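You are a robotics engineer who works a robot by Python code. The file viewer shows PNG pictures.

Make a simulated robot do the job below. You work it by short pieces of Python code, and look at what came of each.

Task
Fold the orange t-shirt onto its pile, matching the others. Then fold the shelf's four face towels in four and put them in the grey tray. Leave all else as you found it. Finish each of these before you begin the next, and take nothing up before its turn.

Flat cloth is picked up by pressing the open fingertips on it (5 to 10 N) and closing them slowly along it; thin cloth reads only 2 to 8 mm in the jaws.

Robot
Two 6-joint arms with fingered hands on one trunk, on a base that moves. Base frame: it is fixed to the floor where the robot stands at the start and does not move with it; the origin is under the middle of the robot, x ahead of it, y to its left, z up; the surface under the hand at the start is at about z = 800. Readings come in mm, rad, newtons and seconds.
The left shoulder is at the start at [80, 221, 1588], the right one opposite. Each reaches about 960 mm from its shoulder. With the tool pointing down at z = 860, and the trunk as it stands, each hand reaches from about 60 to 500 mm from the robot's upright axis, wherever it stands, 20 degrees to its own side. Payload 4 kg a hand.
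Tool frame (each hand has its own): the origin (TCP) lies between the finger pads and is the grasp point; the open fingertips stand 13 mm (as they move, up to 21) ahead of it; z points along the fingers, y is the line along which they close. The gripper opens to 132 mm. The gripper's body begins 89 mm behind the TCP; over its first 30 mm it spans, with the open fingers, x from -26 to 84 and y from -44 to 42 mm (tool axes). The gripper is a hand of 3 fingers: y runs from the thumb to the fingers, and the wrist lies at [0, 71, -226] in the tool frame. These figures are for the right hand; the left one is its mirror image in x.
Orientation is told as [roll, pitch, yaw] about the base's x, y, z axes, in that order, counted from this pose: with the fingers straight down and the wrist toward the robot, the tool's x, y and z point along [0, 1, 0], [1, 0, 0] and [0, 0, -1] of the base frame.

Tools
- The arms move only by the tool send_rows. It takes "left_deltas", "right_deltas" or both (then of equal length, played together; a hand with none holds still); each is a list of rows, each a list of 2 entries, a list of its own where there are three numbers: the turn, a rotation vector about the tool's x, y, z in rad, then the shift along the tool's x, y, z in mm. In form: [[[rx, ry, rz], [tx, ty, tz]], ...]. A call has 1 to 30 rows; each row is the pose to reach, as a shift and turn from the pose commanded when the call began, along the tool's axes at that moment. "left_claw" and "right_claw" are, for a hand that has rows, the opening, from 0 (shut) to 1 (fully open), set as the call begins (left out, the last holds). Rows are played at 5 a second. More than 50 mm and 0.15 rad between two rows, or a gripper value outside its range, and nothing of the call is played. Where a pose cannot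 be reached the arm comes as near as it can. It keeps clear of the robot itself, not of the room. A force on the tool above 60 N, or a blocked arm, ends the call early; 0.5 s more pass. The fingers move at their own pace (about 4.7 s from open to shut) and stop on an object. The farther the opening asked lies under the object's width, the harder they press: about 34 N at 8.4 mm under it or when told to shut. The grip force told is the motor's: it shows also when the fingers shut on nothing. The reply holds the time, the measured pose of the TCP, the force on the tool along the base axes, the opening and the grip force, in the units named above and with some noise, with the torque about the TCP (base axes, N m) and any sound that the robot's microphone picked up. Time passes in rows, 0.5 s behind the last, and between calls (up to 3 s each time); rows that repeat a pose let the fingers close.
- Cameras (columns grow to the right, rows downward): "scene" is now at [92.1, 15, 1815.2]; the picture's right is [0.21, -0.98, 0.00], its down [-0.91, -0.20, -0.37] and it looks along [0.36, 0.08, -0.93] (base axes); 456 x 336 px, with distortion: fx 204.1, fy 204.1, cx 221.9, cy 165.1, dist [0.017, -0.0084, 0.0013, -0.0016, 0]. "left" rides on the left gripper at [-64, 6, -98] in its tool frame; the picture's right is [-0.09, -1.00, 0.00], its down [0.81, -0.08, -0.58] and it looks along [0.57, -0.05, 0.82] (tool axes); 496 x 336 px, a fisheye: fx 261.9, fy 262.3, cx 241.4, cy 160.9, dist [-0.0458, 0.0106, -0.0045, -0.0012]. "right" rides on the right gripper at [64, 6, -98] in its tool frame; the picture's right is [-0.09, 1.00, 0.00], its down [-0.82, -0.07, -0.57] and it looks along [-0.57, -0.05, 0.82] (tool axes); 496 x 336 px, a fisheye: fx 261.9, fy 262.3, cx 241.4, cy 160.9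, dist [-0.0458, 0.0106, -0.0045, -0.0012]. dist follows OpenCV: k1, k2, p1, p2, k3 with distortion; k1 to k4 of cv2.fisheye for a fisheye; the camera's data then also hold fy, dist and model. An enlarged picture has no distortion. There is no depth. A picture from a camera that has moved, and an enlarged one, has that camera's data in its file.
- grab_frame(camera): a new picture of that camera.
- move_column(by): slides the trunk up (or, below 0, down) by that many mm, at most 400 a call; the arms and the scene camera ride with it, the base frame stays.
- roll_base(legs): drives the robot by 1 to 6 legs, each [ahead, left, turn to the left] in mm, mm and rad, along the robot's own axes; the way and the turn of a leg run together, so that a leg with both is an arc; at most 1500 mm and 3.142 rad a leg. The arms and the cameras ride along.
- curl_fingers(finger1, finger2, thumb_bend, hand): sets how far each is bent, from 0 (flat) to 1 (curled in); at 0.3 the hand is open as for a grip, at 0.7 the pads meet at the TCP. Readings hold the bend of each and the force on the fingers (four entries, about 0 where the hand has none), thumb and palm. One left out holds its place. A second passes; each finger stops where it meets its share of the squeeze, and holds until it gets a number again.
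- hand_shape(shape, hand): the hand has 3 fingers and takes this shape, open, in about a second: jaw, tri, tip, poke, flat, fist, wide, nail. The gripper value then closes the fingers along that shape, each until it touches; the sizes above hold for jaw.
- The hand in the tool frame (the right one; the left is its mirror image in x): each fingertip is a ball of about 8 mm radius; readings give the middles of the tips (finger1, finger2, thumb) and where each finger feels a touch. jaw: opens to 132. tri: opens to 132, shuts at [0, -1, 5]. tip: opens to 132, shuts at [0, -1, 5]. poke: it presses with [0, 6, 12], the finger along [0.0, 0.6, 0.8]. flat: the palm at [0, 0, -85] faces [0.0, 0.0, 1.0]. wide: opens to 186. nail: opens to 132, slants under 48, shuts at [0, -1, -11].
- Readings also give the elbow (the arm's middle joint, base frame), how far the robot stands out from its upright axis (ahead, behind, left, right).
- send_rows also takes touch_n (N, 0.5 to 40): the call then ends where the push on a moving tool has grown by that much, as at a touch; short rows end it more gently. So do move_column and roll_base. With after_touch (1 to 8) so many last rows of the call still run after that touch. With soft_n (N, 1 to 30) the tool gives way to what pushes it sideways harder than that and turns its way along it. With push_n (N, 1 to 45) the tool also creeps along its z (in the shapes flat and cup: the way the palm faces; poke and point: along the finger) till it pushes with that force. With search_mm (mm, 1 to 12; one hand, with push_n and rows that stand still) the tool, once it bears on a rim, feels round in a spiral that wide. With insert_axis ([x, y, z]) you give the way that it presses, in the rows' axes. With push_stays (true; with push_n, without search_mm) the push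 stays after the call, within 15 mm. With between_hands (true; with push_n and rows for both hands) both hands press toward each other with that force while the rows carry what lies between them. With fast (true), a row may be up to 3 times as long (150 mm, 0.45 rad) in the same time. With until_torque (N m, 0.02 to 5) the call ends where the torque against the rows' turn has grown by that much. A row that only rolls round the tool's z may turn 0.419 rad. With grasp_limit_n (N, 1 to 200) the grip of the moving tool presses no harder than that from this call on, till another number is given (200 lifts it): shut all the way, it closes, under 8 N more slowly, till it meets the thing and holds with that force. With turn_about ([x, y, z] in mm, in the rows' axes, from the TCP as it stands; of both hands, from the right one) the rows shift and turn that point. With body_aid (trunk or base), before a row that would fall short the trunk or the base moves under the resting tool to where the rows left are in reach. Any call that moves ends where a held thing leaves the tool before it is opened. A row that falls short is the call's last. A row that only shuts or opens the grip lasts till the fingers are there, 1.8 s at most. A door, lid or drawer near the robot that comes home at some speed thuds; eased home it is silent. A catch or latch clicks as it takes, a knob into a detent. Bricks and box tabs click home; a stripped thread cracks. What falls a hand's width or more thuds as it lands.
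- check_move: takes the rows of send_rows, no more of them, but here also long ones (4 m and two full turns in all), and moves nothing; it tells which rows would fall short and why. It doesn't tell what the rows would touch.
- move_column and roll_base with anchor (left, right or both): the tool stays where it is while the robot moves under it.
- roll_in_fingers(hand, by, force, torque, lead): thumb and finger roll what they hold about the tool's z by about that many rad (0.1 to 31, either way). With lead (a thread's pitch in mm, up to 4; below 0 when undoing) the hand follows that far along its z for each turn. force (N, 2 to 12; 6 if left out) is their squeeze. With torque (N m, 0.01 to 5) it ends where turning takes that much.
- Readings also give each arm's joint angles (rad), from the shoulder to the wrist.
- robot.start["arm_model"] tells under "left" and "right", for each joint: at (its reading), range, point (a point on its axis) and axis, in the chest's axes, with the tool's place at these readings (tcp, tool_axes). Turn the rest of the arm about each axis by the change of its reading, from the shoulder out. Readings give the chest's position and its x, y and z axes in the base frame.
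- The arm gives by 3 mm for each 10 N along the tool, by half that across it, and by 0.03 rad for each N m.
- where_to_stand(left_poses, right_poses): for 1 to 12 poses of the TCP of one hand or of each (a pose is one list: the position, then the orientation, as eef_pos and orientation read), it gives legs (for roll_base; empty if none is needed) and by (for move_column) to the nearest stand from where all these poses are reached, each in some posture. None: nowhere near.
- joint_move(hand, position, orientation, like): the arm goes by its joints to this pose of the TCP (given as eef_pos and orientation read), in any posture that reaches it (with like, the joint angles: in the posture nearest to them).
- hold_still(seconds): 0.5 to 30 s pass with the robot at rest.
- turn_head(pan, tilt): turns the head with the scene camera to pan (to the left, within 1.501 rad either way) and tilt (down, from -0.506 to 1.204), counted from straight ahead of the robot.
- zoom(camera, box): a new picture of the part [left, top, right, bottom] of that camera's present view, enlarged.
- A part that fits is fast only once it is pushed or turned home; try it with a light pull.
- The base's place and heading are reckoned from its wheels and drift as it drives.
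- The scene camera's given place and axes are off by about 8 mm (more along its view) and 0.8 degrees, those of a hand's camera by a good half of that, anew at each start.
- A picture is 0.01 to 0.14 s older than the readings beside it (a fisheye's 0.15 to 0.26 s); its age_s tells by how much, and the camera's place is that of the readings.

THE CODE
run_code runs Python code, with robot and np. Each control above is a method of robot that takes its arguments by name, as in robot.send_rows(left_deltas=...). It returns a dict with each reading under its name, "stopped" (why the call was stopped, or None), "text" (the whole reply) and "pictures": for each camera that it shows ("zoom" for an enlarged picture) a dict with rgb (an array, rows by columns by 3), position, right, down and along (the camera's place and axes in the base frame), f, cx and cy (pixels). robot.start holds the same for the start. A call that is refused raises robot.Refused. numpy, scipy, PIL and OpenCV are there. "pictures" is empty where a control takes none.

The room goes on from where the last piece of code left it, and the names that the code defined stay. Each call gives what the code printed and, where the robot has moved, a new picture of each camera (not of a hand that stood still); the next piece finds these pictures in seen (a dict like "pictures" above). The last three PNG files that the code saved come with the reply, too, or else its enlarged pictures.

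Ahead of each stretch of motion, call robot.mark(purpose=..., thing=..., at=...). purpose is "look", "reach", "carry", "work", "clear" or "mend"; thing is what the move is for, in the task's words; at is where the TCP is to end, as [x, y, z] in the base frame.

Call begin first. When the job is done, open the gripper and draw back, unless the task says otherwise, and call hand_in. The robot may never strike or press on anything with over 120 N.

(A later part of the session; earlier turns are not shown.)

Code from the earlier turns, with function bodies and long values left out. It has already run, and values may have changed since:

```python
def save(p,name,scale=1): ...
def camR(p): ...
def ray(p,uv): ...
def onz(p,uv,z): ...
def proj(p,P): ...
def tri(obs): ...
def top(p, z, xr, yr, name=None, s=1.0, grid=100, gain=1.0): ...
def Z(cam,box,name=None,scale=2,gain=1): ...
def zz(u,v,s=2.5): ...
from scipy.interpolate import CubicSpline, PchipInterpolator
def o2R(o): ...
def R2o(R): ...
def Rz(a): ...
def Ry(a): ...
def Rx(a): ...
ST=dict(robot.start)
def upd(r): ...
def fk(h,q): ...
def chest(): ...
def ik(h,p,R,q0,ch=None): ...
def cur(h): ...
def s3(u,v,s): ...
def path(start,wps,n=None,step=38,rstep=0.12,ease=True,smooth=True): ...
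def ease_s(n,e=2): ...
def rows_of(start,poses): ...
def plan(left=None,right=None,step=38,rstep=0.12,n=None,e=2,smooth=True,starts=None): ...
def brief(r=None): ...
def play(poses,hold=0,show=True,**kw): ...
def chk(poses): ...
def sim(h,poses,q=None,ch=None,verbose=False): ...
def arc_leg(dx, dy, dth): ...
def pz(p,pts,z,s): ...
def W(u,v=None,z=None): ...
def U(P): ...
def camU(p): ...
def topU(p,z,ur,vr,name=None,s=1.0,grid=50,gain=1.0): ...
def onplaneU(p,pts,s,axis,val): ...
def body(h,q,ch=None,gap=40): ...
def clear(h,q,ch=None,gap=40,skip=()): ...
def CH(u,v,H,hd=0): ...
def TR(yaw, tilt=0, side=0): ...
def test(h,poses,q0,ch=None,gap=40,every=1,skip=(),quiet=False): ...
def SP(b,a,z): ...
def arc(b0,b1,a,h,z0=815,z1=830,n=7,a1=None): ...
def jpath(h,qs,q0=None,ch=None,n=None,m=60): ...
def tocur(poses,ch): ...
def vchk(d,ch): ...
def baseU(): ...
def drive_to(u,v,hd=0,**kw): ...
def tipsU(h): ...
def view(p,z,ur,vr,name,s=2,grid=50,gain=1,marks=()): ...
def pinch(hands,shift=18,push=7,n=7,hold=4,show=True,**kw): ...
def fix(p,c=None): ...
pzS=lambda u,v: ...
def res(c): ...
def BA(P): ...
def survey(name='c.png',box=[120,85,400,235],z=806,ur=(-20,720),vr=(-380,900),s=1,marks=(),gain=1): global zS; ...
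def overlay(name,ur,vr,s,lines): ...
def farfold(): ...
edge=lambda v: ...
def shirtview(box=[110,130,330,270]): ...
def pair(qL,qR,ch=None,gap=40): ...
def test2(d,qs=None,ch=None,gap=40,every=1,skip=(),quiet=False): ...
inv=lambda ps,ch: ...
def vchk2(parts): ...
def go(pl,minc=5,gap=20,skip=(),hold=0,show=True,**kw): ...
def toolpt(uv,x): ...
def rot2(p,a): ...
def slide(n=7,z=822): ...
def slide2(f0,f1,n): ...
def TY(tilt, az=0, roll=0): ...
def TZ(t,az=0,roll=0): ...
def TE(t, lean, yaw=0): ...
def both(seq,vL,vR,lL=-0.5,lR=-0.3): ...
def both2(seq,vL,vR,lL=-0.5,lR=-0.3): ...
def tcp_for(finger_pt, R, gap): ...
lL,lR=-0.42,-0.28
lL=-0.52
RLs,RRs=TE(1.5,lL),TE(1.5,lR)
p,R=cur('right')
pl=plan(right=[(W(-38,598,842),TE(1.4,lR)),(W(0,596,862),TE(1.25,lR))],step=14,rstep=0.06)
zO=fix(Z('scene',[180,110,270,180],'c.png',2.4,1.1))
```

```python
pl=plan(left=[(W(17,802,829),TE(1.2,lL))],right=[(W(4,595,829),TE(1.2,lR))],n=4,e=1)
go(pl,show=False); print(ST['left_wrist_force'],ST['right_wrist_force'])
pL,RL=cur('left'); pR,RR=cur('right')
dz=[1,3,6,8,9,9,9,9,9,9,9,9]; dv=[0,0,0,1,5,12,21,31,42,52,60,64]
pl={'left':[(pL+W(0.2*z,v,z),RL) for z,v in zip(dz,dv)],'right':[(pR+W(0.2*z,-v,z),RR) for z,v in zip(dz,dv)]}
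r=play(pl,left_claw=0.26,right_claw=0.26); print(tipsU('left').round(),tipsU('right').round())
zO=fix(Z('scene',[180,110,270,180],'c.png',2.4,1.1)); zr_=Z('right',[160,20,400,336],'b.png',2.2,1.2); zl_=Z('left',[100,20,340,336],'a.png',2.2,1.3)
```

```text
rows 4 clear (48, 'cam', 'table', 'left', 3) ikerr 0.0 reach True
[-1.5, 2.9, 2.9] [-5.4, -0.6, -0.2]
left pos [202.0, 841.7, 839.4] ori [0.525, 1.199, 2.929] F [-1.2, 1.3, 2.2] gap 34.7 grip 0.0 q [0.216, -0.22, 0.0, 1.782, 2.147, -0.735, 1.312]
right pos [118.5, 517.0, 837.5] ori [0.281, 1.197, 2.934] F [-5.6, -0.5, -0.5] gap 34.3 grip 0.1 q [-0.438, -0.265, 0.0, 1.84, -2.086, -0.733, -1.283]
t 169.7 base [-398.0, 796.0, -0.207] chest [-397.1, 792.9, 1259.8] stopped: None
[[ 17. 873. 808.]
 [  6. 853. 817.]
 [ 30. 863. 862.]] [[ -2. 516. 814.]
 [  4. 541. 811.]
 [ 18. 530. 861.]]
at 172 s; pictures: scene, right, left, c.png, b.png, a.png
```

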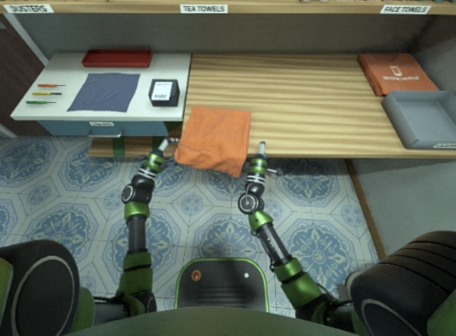

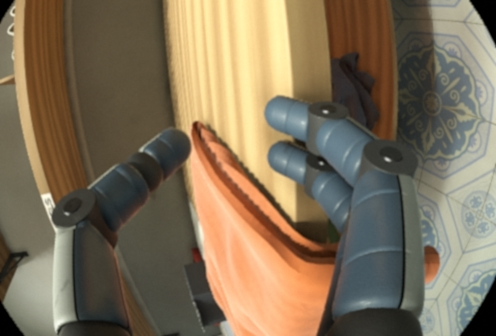

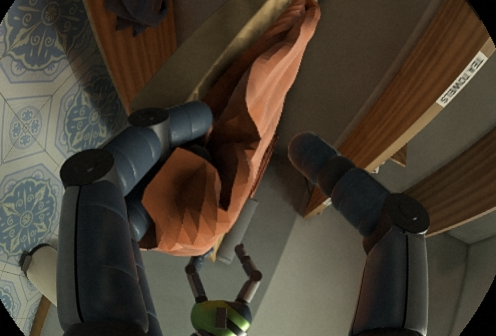

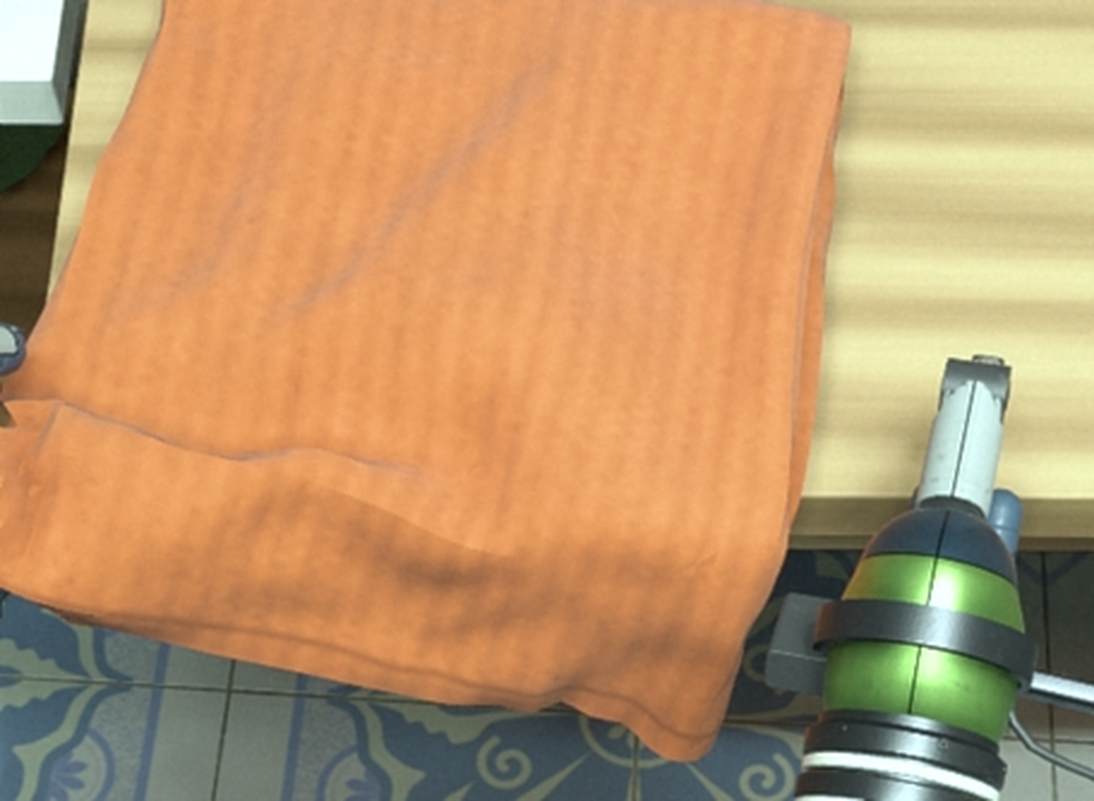

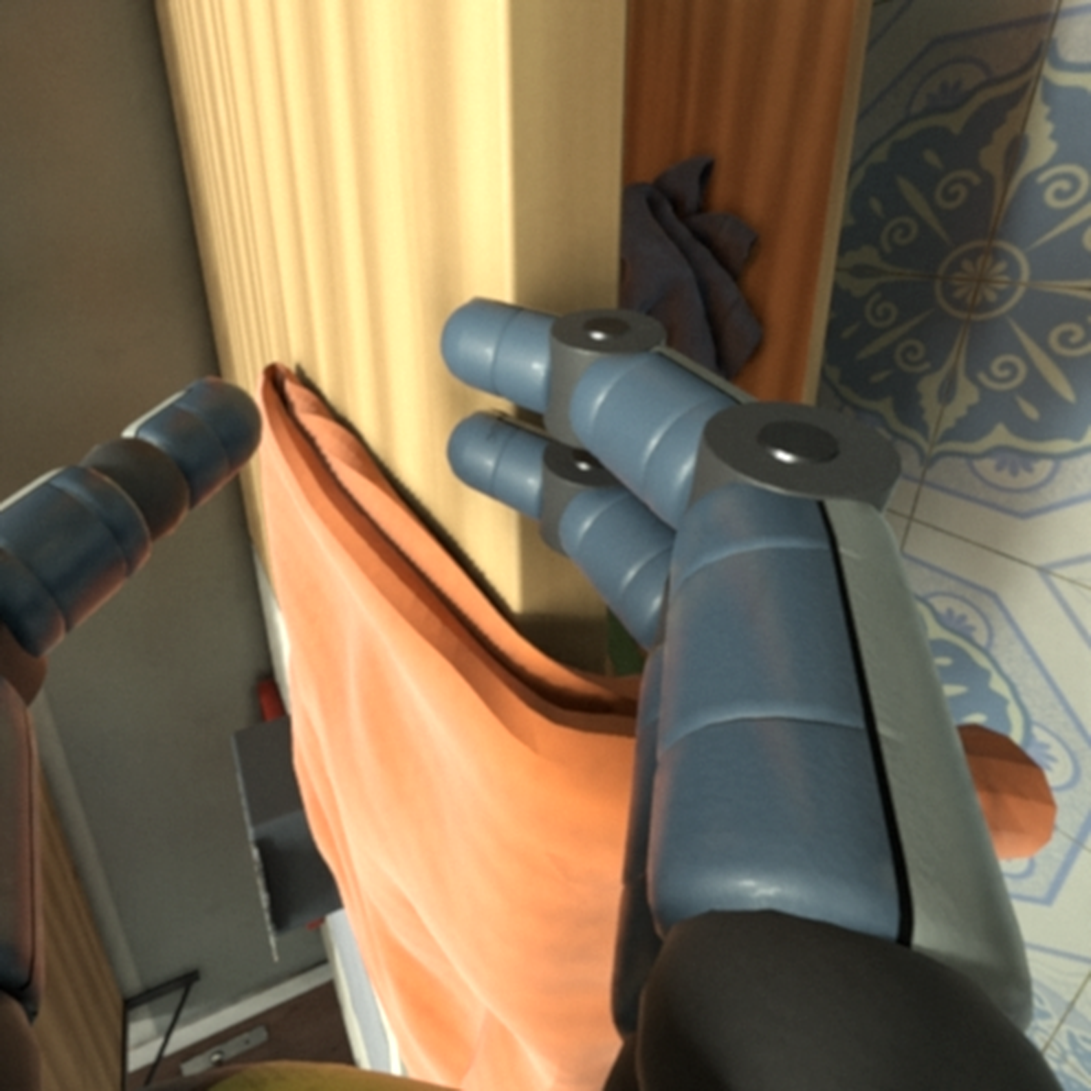

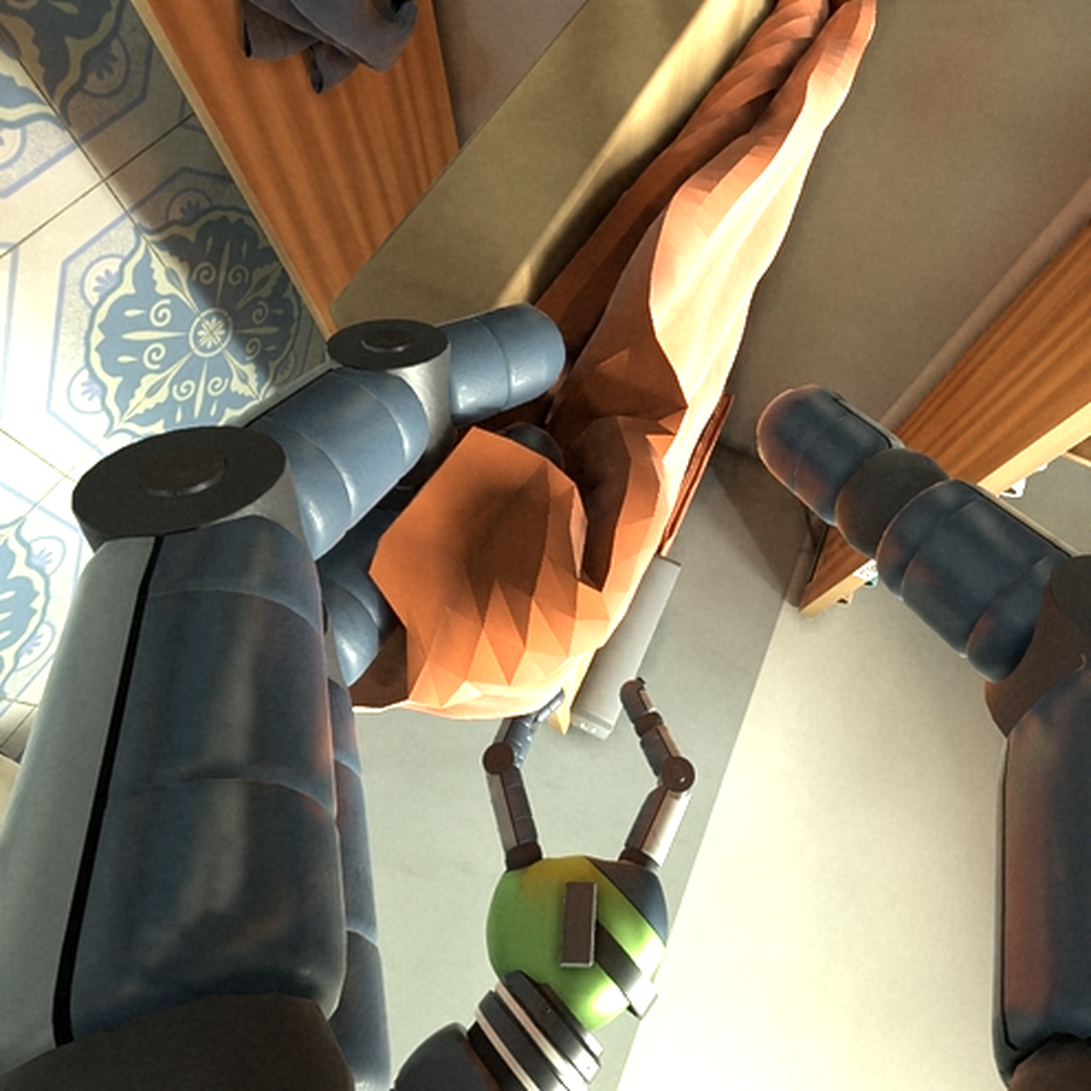

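```python
robot.mark(purpose='mend',thing='orange t-shirt',at=W(-110,835,778).round().tolist())
pL,RL=cur('left'); pR,RR=cur('right')
pl={'left':[(pL+W(du,0,dz),RL) for du,dz in[(0,4),(-3,7),(-12,8),(-28,7),(-48,4),(-70,0)]],'right':[(pR+W(du,0,dz),RR) for du,dz in[(0,1),(-3,3),(-12,4),(-28,3),(-48,1),(-70,-2)]]}
go(pl,show=False)
pl=plan(left=[(W(-110,862,812),TE(1.35,lL)),(W(-125,860,779),RLs)],right=[(W(-115,570,815),TE(1.35,lR)),(W(-130,650,779),RRs)],step=12,rstep=0.05)
go(pl,gap=132,left_claw=1.0,right_claw=1.0)
zO=fix(Z('scene',[160,100,270,185],'c.png',2.4,1.1)); zOl=Z('left',[0,0,496,336],'a.png',2.0,1.2); zOr=Z('right',[0,0,496,336],'b.png',2.0,1.2)
```

```text
rows 6 clear (86, 'flange', 'table', 'left', 0) ikerr 0.0 reach True
rows 16 clear (133, 'fore', 'wrist', 'pair', 15) ikerr 0.0 reach False
left hand would fall short: row 3, 4, 5, 6, 7, 8, 9, 10, 11, 12, 13, 14, 15, 16 (row 3: the arm would meet the robot's body; short by 10.0 mm and 0.017 rad; the last pose is in reach with the trunk moved by 50.0 mm; with body_aid the robot looks for a place from which the rows are in reach)
Traceback (most recent call last):
  File "code69", line 7, in <module>
    go(pl,gap=132,left_claw=1.0,right_claw=1.0)
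    ~~^^^^^^^^^^^^^^^^^^^^^^^^^^^^^^^^^^^^^^^^^
  File "code38", line 12, in go
    if not ok or w[0]<minc: raise RuntimeError('not played')
                            ^^^^^^^^^^^^^^^^^^^^^^^^^^^^^^^^
RuntimeError: not played
at 174 s; pictures: scene, right, left
```

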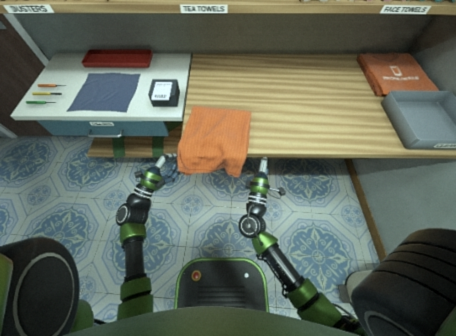

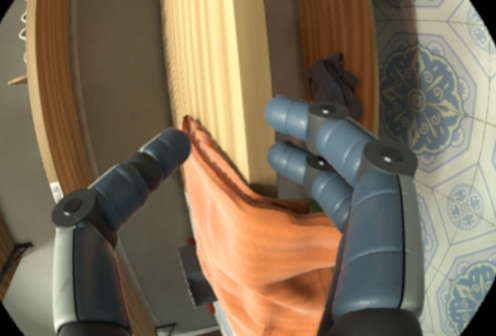

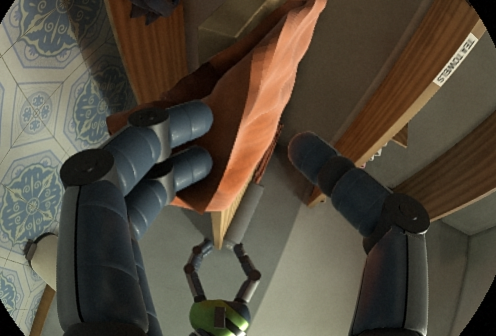

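```python
b=baseU(); drive_to(b[0]-35,b[1]+48,b[2])
pl=plan(left=[(W(-115,880,805),TE(1.38,lL)),(W(-112,862,779),RLs)],right=[(W(-125,610,808),TE(1.38,lR)),(W(-125,660,779),RRs)],step=10,rstep=0.04)
go(pl,gap=132,left_claw=1.0,right_claw=1.0)
zO=fix(Z('scene',[170,100,280,185],'c.png',2.4,1.1)); zOl=Z('left',[0,0,496,336],'a.png',2.0,1.2); zOr=Z('right',[0,0,496,336],'b.png',2.0,1.2)
```

```text
base now [-591.136  736.95     0.009] stopped None
rows 13 clear (123, 'wrist', 'wrist', 'pair', 12) ikerr 0.0 reach True
left pos [75.1, 865.1, 779.1] ori [0.485, 1.496, 2.896] F [-0.6, 2.7, -0.1] gap 130.9 grip 0.1 q [0.054, -0.36, 0.0, 1.518, 2.662, -1.166, 0.593]
right pos [18.8, 670.7, 778.4] ori [0.284, 1.501, 2.93] F [-5.8, -0.6, -1.0] gap 131.8 grip 0.0 q [-0.885, -0.213, 0.0, 1.403, -2.306, -1.489, -1.047]
t 182.3 base [-420.3, 846.1, -0.206] chest [-420.3, 847.3, 1259.8] stopped: None
at 182 s; pictures: scene, right, left, c.png, a.png, b.png
```

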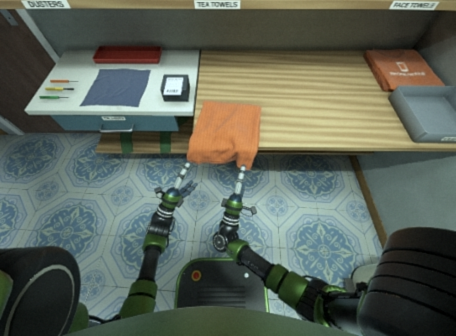

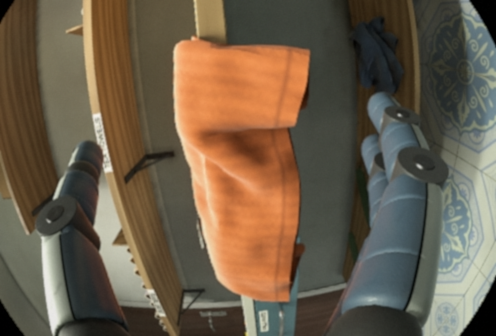

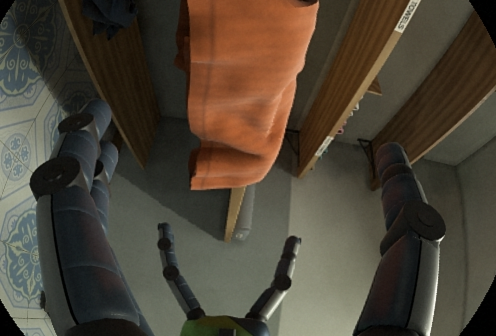

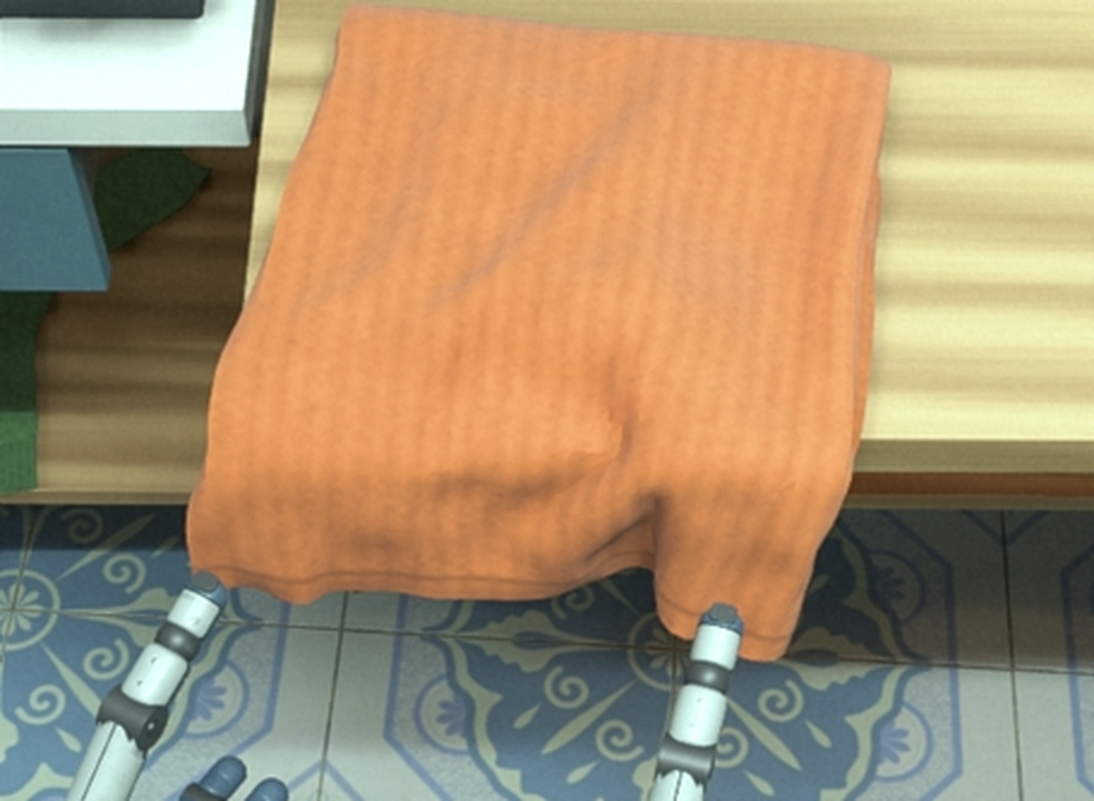

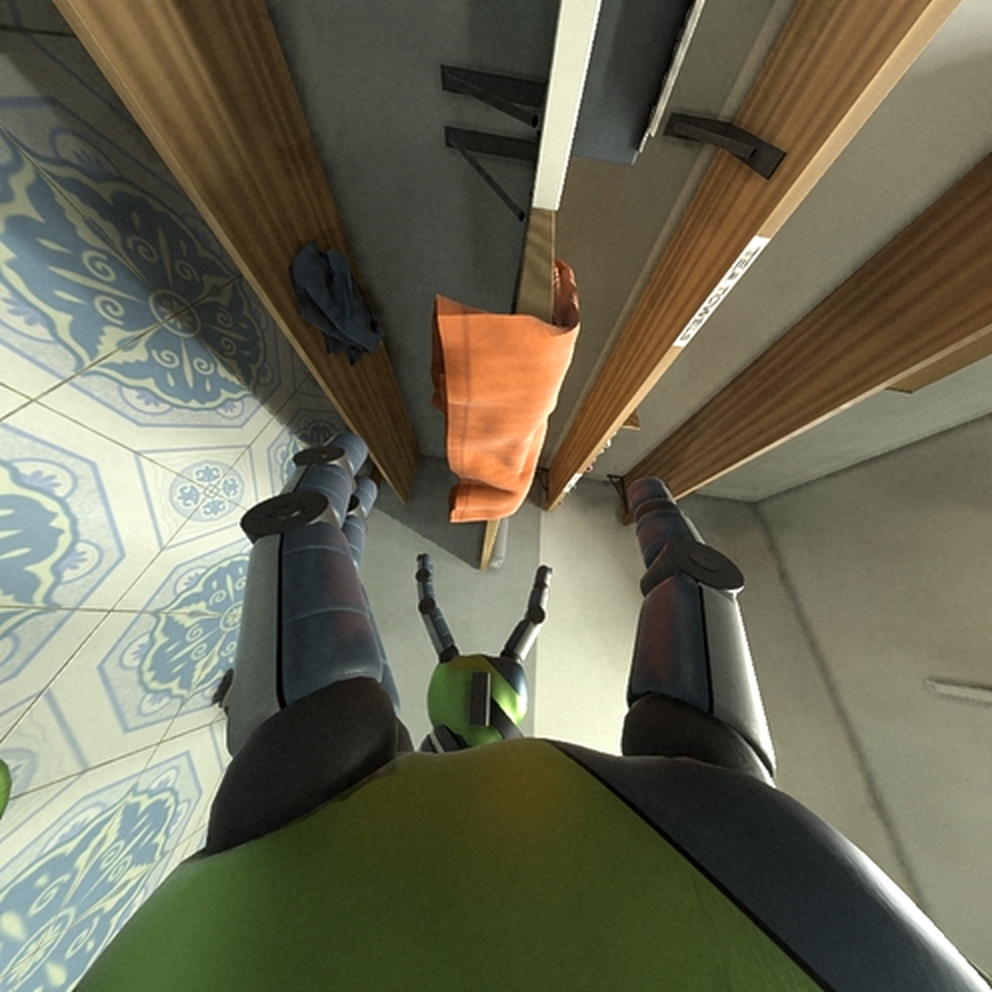

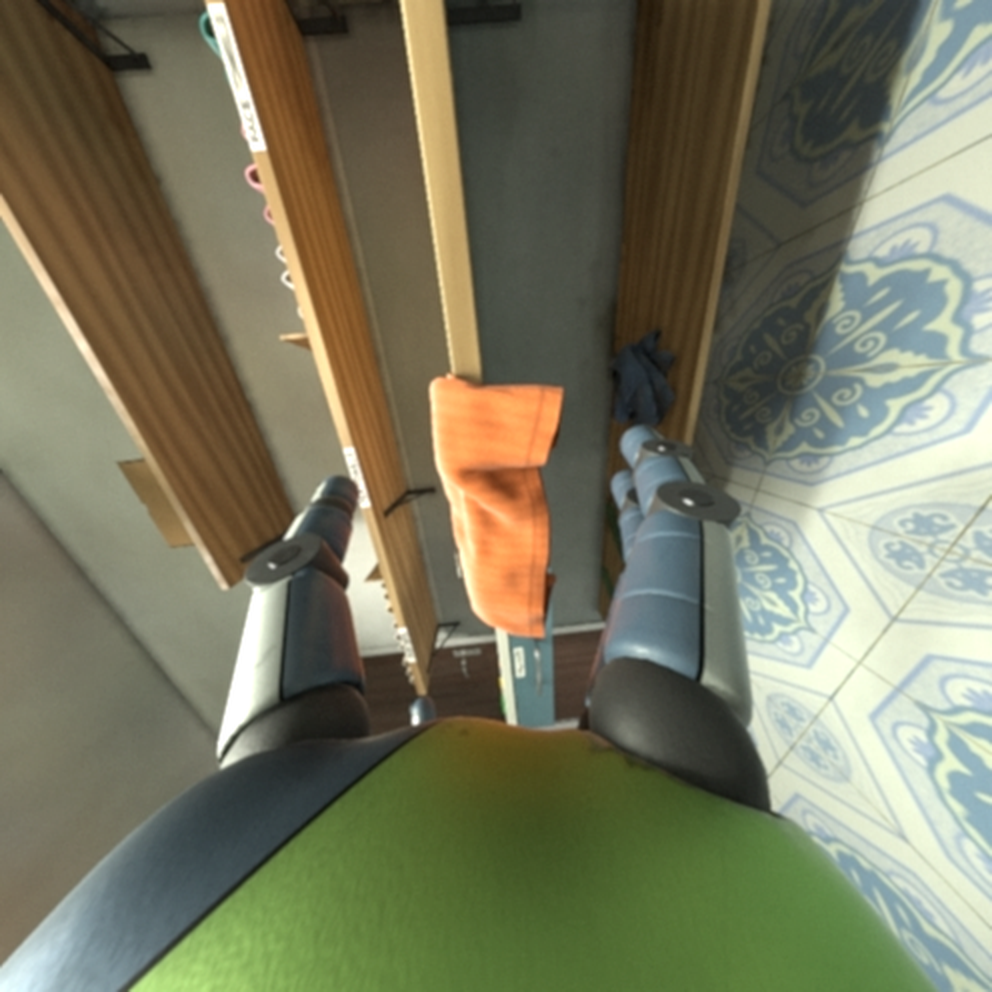

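```python
for n,obs in [('hem R',[(zO,s3(783,658,2.4)),(zOr,s3(563,388,2)),(zOl,s3(451,521,2))]),('hem R in',[(zO,s3(665,632,2.4)),(zOr,s3(546,466,2))]),('hem L',[(zOr,s3(543,637,2)),(zOl,s3(438,294,2))]),('flap L',[(zOr,s3(556,577,2)),(zOl,s3(433,402,2))])]:
    X,e=tri(obs); print(n,U(X).round(),np.round(e,1))
print('fold',U(pz(zO,[(343,8),(890,65)],810,2.4)).round(),'sides at edge',U(pz(zO,[(208,430),(858,438)],808,2.4)).round(),'table',U(pz(zO,[(1000,440),(245,290)],801,2.4)).round())
```

```text
hem R [-51. 614. 720.] [4.6 4.6 0.2]
hem R in [-45. 671. 732.] [2.4 2.4]
hem L [-17. 897. 733.] [0.3 0.3]
flap L [ -9. 812. 714.] [0. 0.]
fold [[267. 830. 810.]
 [231. 561. 810.]] sides at edge [[ 10. 875. 808.]
 [  9. 593. 808.]] table [[ 14. 530. 801.]
 [ 94. 867. 801.]]
at 182 s; pictures: none, as the robot has not moved
```

```python
def go2(pl,**kw):
    """like go, but carries on where a call ends only because cloth slid on the fingers"""
    import re
    first=True
    while True:
        try:
            return go(pl,**kw) if first else go(pl,**{k:v for k,v in kw.items() if not k.endswith('_claw')})
        except RuntimeError as ex:
            m=re.search(r'stopped in row (\d+).*held thing left',str(ex))
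            if not m: raise
            i=int(m.group(1)); first=False
            pl={h:ps[min(i-1,len(ps)-1):] for h,ps in pl.items()}
def scoop(ends,starts,g0=132,g1=44,n=16,Rs=None):
    pl={}
    for h in ends:
        a=np.array(starts[h],float); e=np.array(ends[h],float); R=Rs[h]; ps=[]
        fh=PchipInterpolator([0,.35,.7,1],[0,.24,.6,1]); fz=PchipInterpolator([0,.35,.7,1],[0,.4,.75,1])
        for i in range(1,n+1):
            x=i/n; g=g0-(g0-g1)*x; s=float(fh(x))
            ps.append((tcp_for(W(a[0]+(e[0]-a[0])*s,a[1]+(e[1]-a[1])*s,a[2]+(e[2]-a[2])*float(fz(x))),R,g),R))
        pl[h]=ps
    return pl
Rs={'left':RLs,'right':RRs}; st={'left':(6,850,699),'right':(-12,636,691)}; en={'left':(-50,853,790),'right':(-78,636,790)}
pl=plan(left=[(tcp_for(W(-70,858,699),RLs,132),RLs),(tcp_for(W(*st['left']),RLs,132),RLs)],right=[(tcp_for(W(-95,648,691),RRs,132),RRs),(tcp_for(W(*st['right']),RRs,132),RRs)],step=18)
go(pl,gap=132,show=False)
go2(scoop(en,st,Rs=Rs),gap=80,left_claw=0.33,right_claw=0.33); print(tipsU('left').round(),tipsU('right').round())
zO=fix(Z('scene',[170,100,280,185],'c.png',2.4,1.1)); zl_=Z('left',[120,20,400,320],'a.png',2.0,1.5); zr_=Z('right',[120,20,400,320],'b.png',2.0,1.0);
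```

```text
rows 9 clear (70, 'flange', 'table', 'left', 8) ikerr 0.0 reach True
rows 16 clear (72, 'flange', 'table', 'left', 0) ikerr 0.0 reach True
left pos [142.9, 844.0, 816.0] ori [0.611, 1.501, 3.014] F [-0.3, 2.3, -0.6] gap 44.4 grip 0.1 q [0.021, -0.223, 0.0, 1.527, 2.656, -1.033, 0.644]
right pos [70.5, 636.9, 815.5] ori [0.279, 1.499, 2.927] F [-5.2, -0.2, -1.2] gap 42.3 grip 0.1 q [-0.679, -0.194, 0.0, 1.506, -2.379, -1.264, -0.997]
t 187.9 base [-420.3, 846.1, -0.206] chest [-419.9, 847.2, 1259.8] stopped: stopped in row 14 (right hand): the held thing left the tool; the commanded pose is now the measured one
rows 3 clear (115, 'cam', 'table', 'left', 0) ikerr 0.0 reach True
left pos [131.1, 846.7, 820.2] ori [0.483, 1.499, 2.887] F [-0.2, 2.2, -0.7] gap 44.4 grip 0.0 q [0.024, -0.26, 0.0, 1.574, 2.644, -1.023, 0.653]
right pos [57.6, 640.0, 820.2] ori [0.285, 1.499, 2.932] F [-5.2, -0.6, -1.1] gap 42.6 grip 0.1 q [-0.709, -0.223, 0.0, 1.546, -2.363, -1.276, -1.026]
t 189.4 base [-420.3, 846.1, -0.206] chest [-420.2, 847.2, 1259.8] stopped: None
[[-45. 863. 790.]
 [-56. 842. 790.]
 [-47. 854. 851.]] [[-81. 624. 791.]
 [-73. 647. 790.]
 [-74. 636. 851.]]
at 190 s; pictures: scene, right, left, c.png, a.png, b.png
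```

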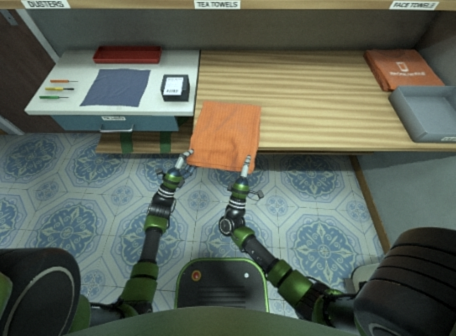

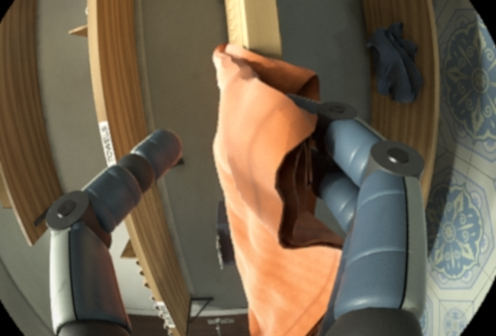

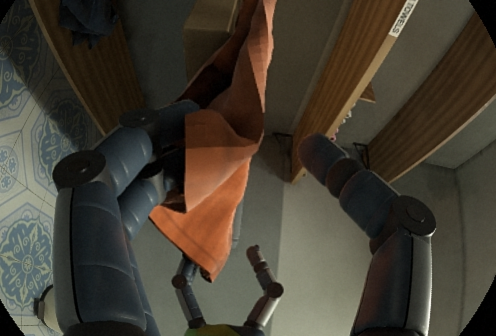

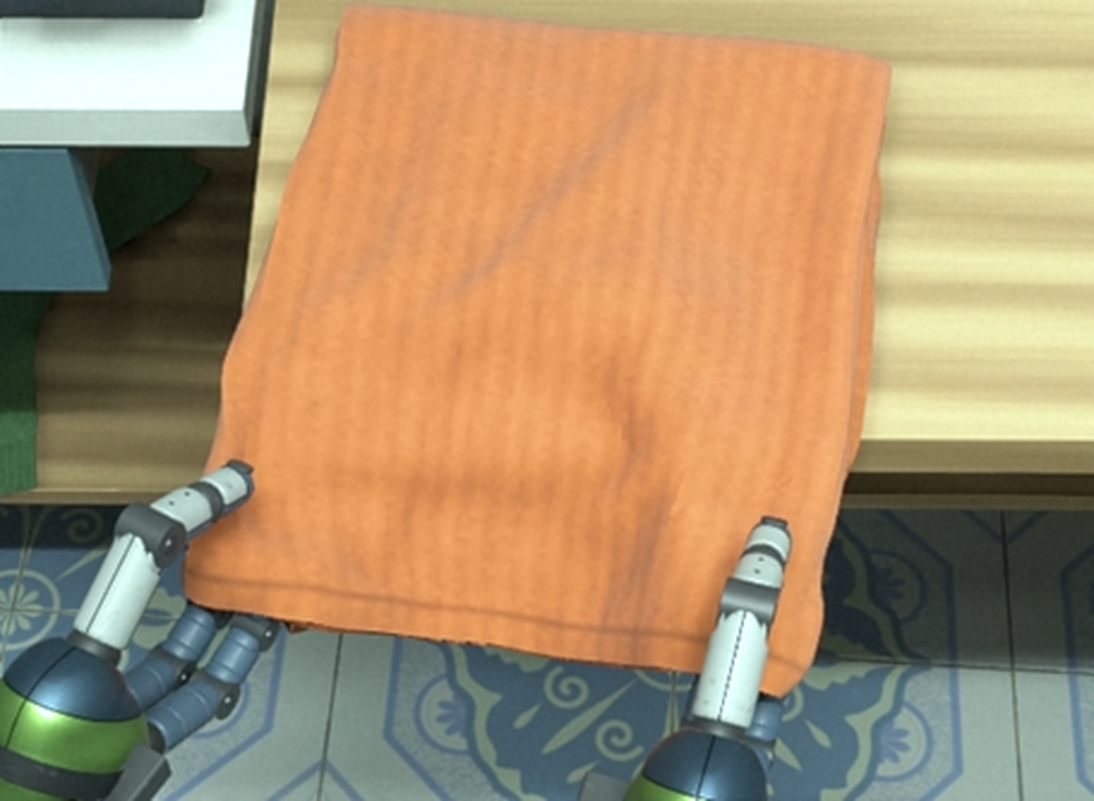

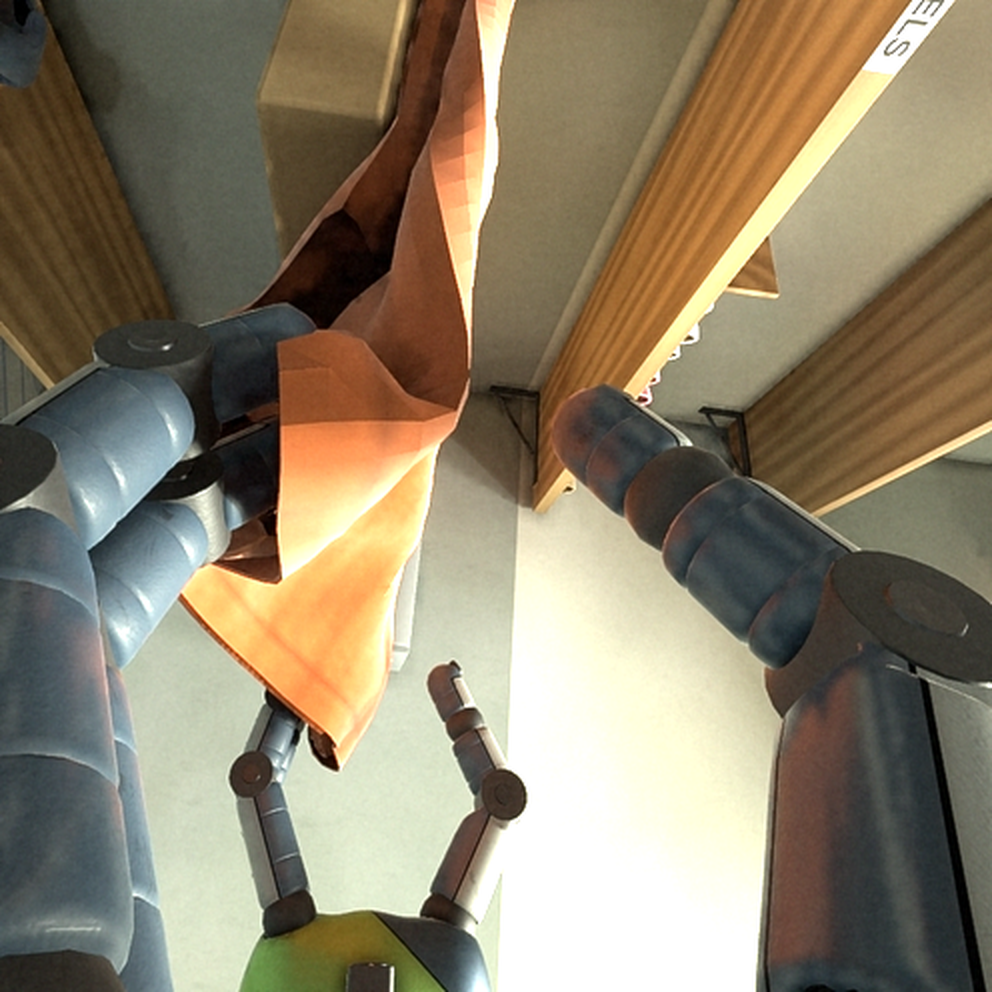

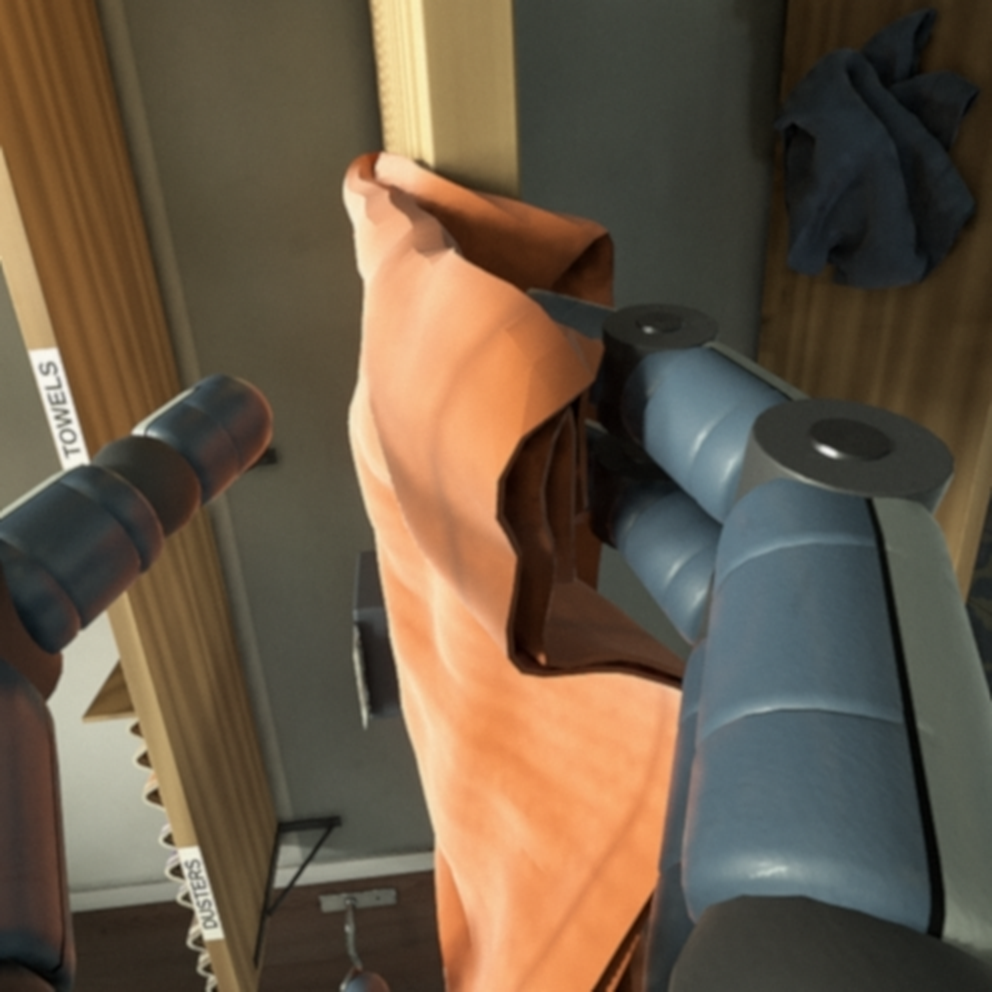

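```python
pl={h:[(cur(h)[0]+W(0,0,-d),cur(h)[1]) for d in(2,4,6,8,10,12,13,13,13,13)] for h in('left','right')}
go2(pl,left_claw=0.0,right_claw=0.0,show=False); print(ST['left_finger_gap'],ST['left_grip_force'],ST['right_finger_gap'],ST['right_grip_force'])
AXp=np.array([0.991,-0.132]); gL0=U(cur('left')[0])[:2]; gR0=U(cur('right')[0])[:2]; print(gL0,gR0)
def hem(seq): return dict(left=[(W(*(gL0+AXp*s),z),TE(t,lL)) for s,z,t in seq],right=[(W(*(gR0+AXp*s),z),TE(t,lR)) for s,z,t in seq])
go(plan(**hem([(18,850,1.4),(55,900,1.3)]),step=20,rstep=0.06))
zO=fix(Z('scene',[170,100,280,185],'c.png',2.4,1.1))
```

```text
rows 10 clear (123, 'cam', 'table', 'left', 2) ikerr 0.0 reach True
0.0 10.7 0.0 14.9
[-52.37324306 855.72825325] [-80.82100623 637.74012337]
rows 8 clear (118, 'cam', 'table', 'left', 2) ikerr 0.0 reach True
left pos [182.9, 828.3, 899.8] ori [0.513, 1.302, 2.927] F [-0.8, 2.6, -1.4] gap 0.0 grip 15.2 q [-0.01, -0.199, 0.0, 1.88, 2.325, -0.539, 1.087]
right pos [108.9, 621.2, 900.0] ori [0.279, 1.306, 2.922] F [-5.6, -0.5, -1.0] gap 0.0 grip 15.1 q [-0.593, -0.19, 0.0, 1.887, -2.049, -0.866, -1.426]
t 195.1 base [-420.3, 846.1, -0.206] chest [-419.6, 847.2, 1259.8] stopped: None
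at 196 s; pictures: scene, right, left, c.png
```

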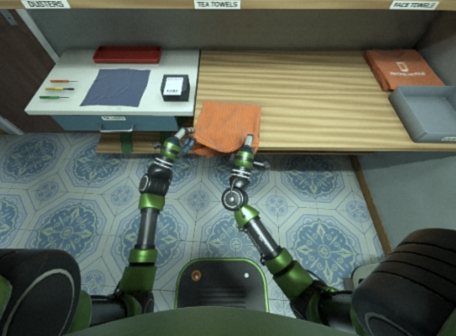

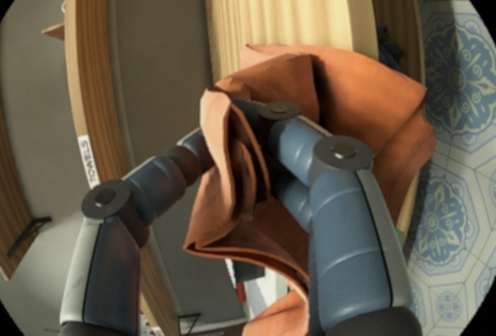

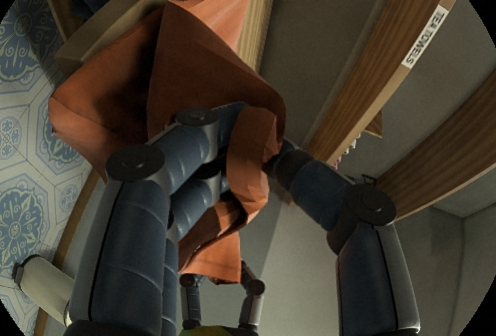

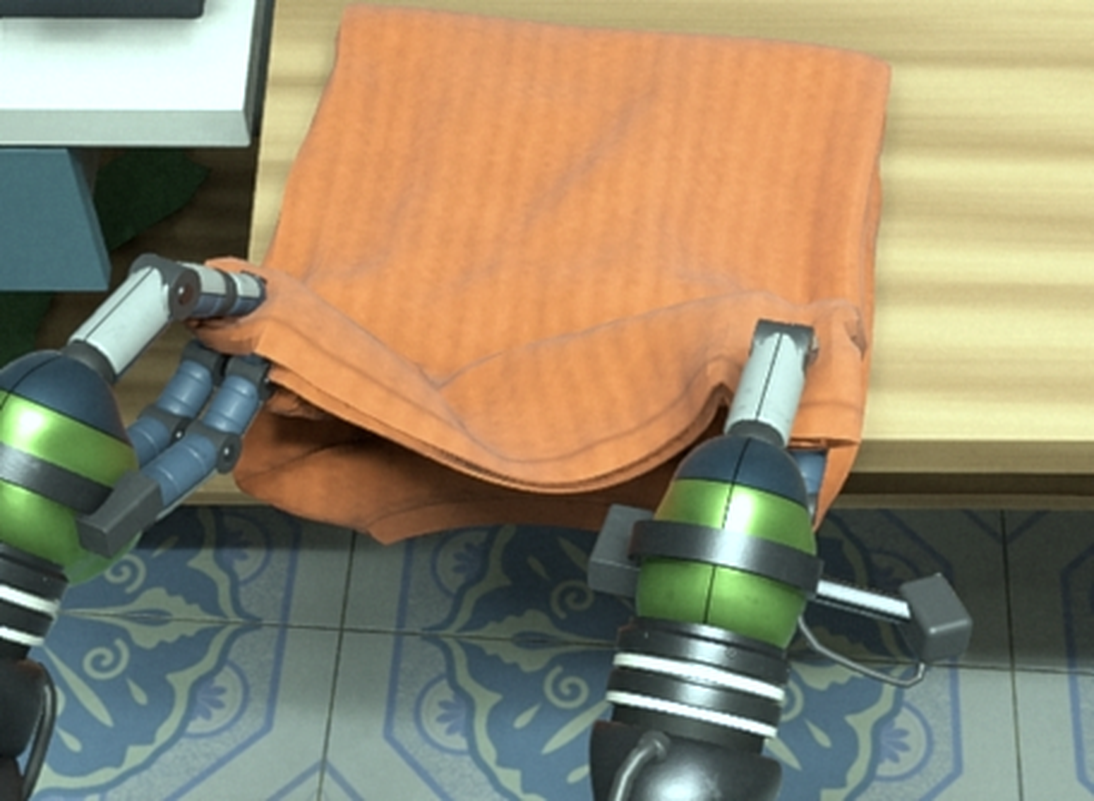

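```python
plU=plan(**hem([(125,975,1.25),(240,1070,1.2),(340,1120,1.15),(366,1086,1.15)]),step=26,rstep=0.08)
test2(plU,every=4,gap=0)
go(plU)
zO=fix(Z('scene',[165,50,285,185],'c.png',2.4,1.1))
```

```text
l [  7 848 906] [-0.01 -0.18  1.88  2.29 -0.52  1.13] e0 (127, 'cam', 'table') r [-21 629 907] [-0.58 -0.17  1.89 -2.03 -0.84 -1.45] e0 (153, 'flange', 'table') (156, 'flange', 'flange')
 l [ 71 839 974] [-0.03  0.02  1.91  1.8  -0.38  1.67] e0 (163, 'wrist', 'table') r [ 42 621 974] [-0.46 -0.01  1.96 -1.72 -0.65 -1.79] e0 (179, 'flange', 'table') (158, 'flange', 'flange')
 l [ 146  829 1042] [-0.05  0.27  1.81  1.3  -0.37  2.2 ] e0 (191, 'wrist', 'table') r [ 118  611 1042] [-0.36  0.23  1.9  -1.36 -0.57 -2.16] e0 (204, 'wrist', 'table') (158, 'flange', 'flange')
 l [ 234  818 1101] [-0.06  0.56  1.56  1.09 -0.39  2.42] e0 (146, 'fing', 'shelf') r [ 206  600 1101] [-0.28  0.5   1.7  -1.1  -0.55 -2.39] e0 (174, 'fing', 'shelf') (153, 'wrist', 'wrist')
 l [ 306  808 1096] [-0.07  0.76  1.21  1.4  -0.34  2.08] e0 (76, 'fing', 'shelf') r [ 277  590 1096] [-0.23  0.66  1.41 -1.2  -0.47 -2.24] e0 (104, 'fing', 'shelf') (158, 'flange', 'flange')
 l [ 310  807 1086] [-0.07  0.76  1.17  1.5  -0.33  1.97] e0 (75, 'fing', 'shelf') r [ 282  589 1086] [-0.23  0.66  1.38 -1.26 -0.46 -2.18] e0 (102, 'fing', 'shelf') (158, 'flange', 'flange')
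max err 0.0 jump 0.18 {'left': (75, 'fing', 'shelf'), 'right': (102, 'fing', 'shelf'), 'pair': (152, 'wrist', 'wrist')}
rows 18 clear (68, 'fing', 'shelf', 'left', 17) ikerr 0.0 reach True
left pos [475.6, 721.4, 1085.6] ori [0.532, 1.152, 2.932] F [-0.6, 2.5, -0.6] gap 0.0 grip 15.1 q [-0.075, 0.75, 0.0, 1.199, 1.482, -0.333, 2.0]
right pos [401.5, 516.2, 1084.7] ori [0.286, 1.145, 2.937] F [-5.3, -0.7, -0.5] gap 0.0 grip 15.0 q [-0.223, 0.651, 0.0, 1.41, -1.216, -0.461, -2.22]
t 203.4 base [-420.3, 846.1, -0.206] chest [-416.5, 846.5, 1259.8] stopped: None
at 204 s; pictures: scene, right, left, c.png
```

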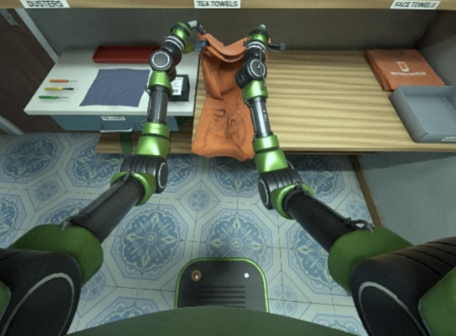

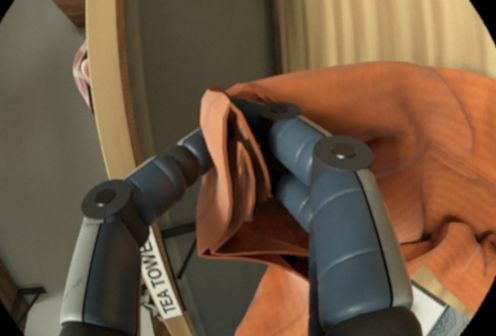

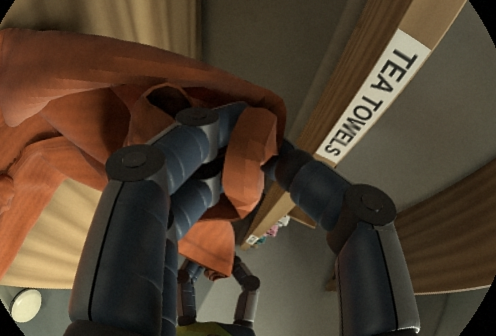

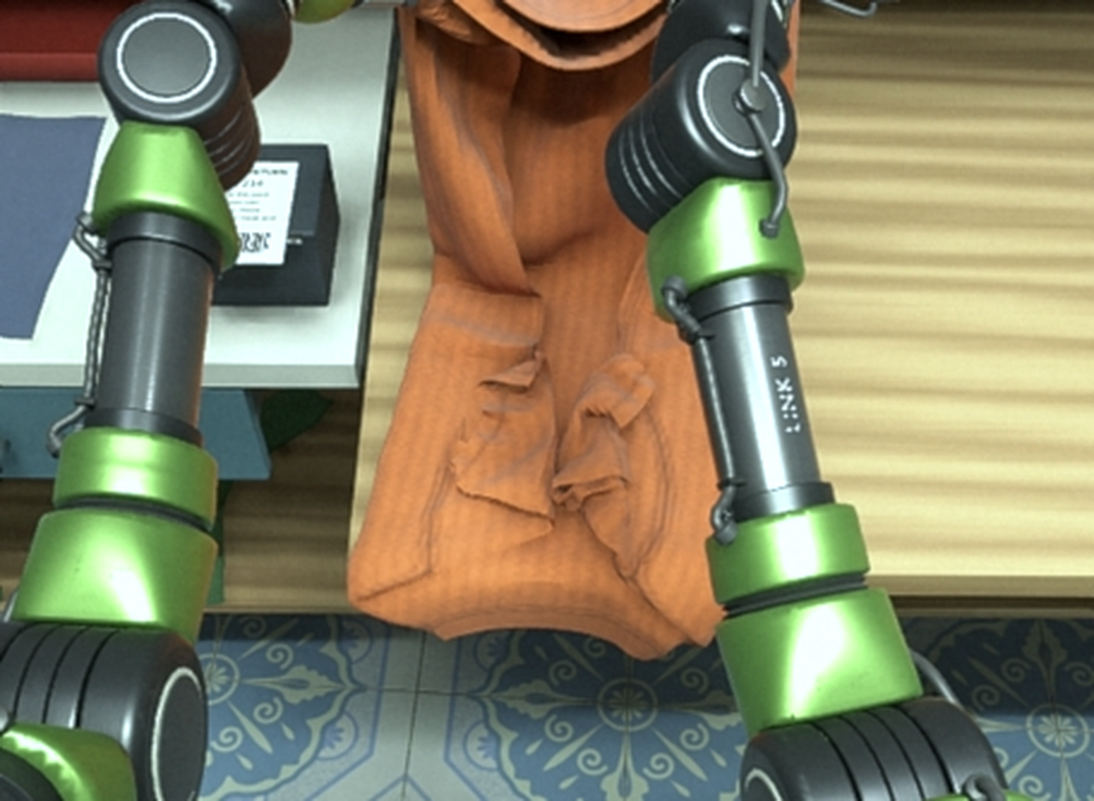

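```python
zTop=zO
print(U(pz(zTop,[(352,600),(445,638),(560,628),(650,660),(708,643)],788,2.4)).round(),U(pz(zTop,[(1000,576),(435,270)],802,2.4)).round())
robot.mark(purpose='work',thing='orange t-shirt',at=W(4,846,830).round().tolist())
go(plan(**hem([(290,1070,1.15),(200,1015,1.15),(125,935,1.2),(85,880,1.2)]),step=26,rstep=0.08))
zO=fix(Z('scene',[170,90,280,175],'c.png',2.4,1.1)); zl_=Z('left',[0,0,340,320],'a.png',2.0,1.3); zr_=Z('right',[160,0,496,320],'b.png',2.0,1.0);
```

```text
[[ -2. 863. 788.]
 [-33. 797. 788.]
 [-24. 719. 788.]
 [-49. 658. 788.]
 [-35. 618. 788.]] [[ 13. 416. 802.]
 [311. 820. 802.]]
rows 16 clear (76, 'fing', 'shelf', 'left', 0) ikerr 0.0 reach True
left pos [210.1, 818.7, 881.3] ori [0.515, 1.192, 2.92] F [-0.1, 2.4, -0.4] gap 0.0 grip 15.5 q [-0.017, -0.122, 0.0, 1.82, 2.142, -0.463, 1.297]
right pos [137.6, 612.7, 880.4] ori [0.265, 1.197, 2.911] F [-5.5, -0.9, -0.5] gap 0.0 grip 15.2 q [-0.536, -0.129, 0.0, 1.843, -1.906, -0.775, -1.531]
t 208.6 base [-420.3, 846.1, -0.206] chest [-419.4, 847.1, 1259.8] stopped: None
at 209 s; pictures: scene, right, left, c.png, a.png, b.png
```

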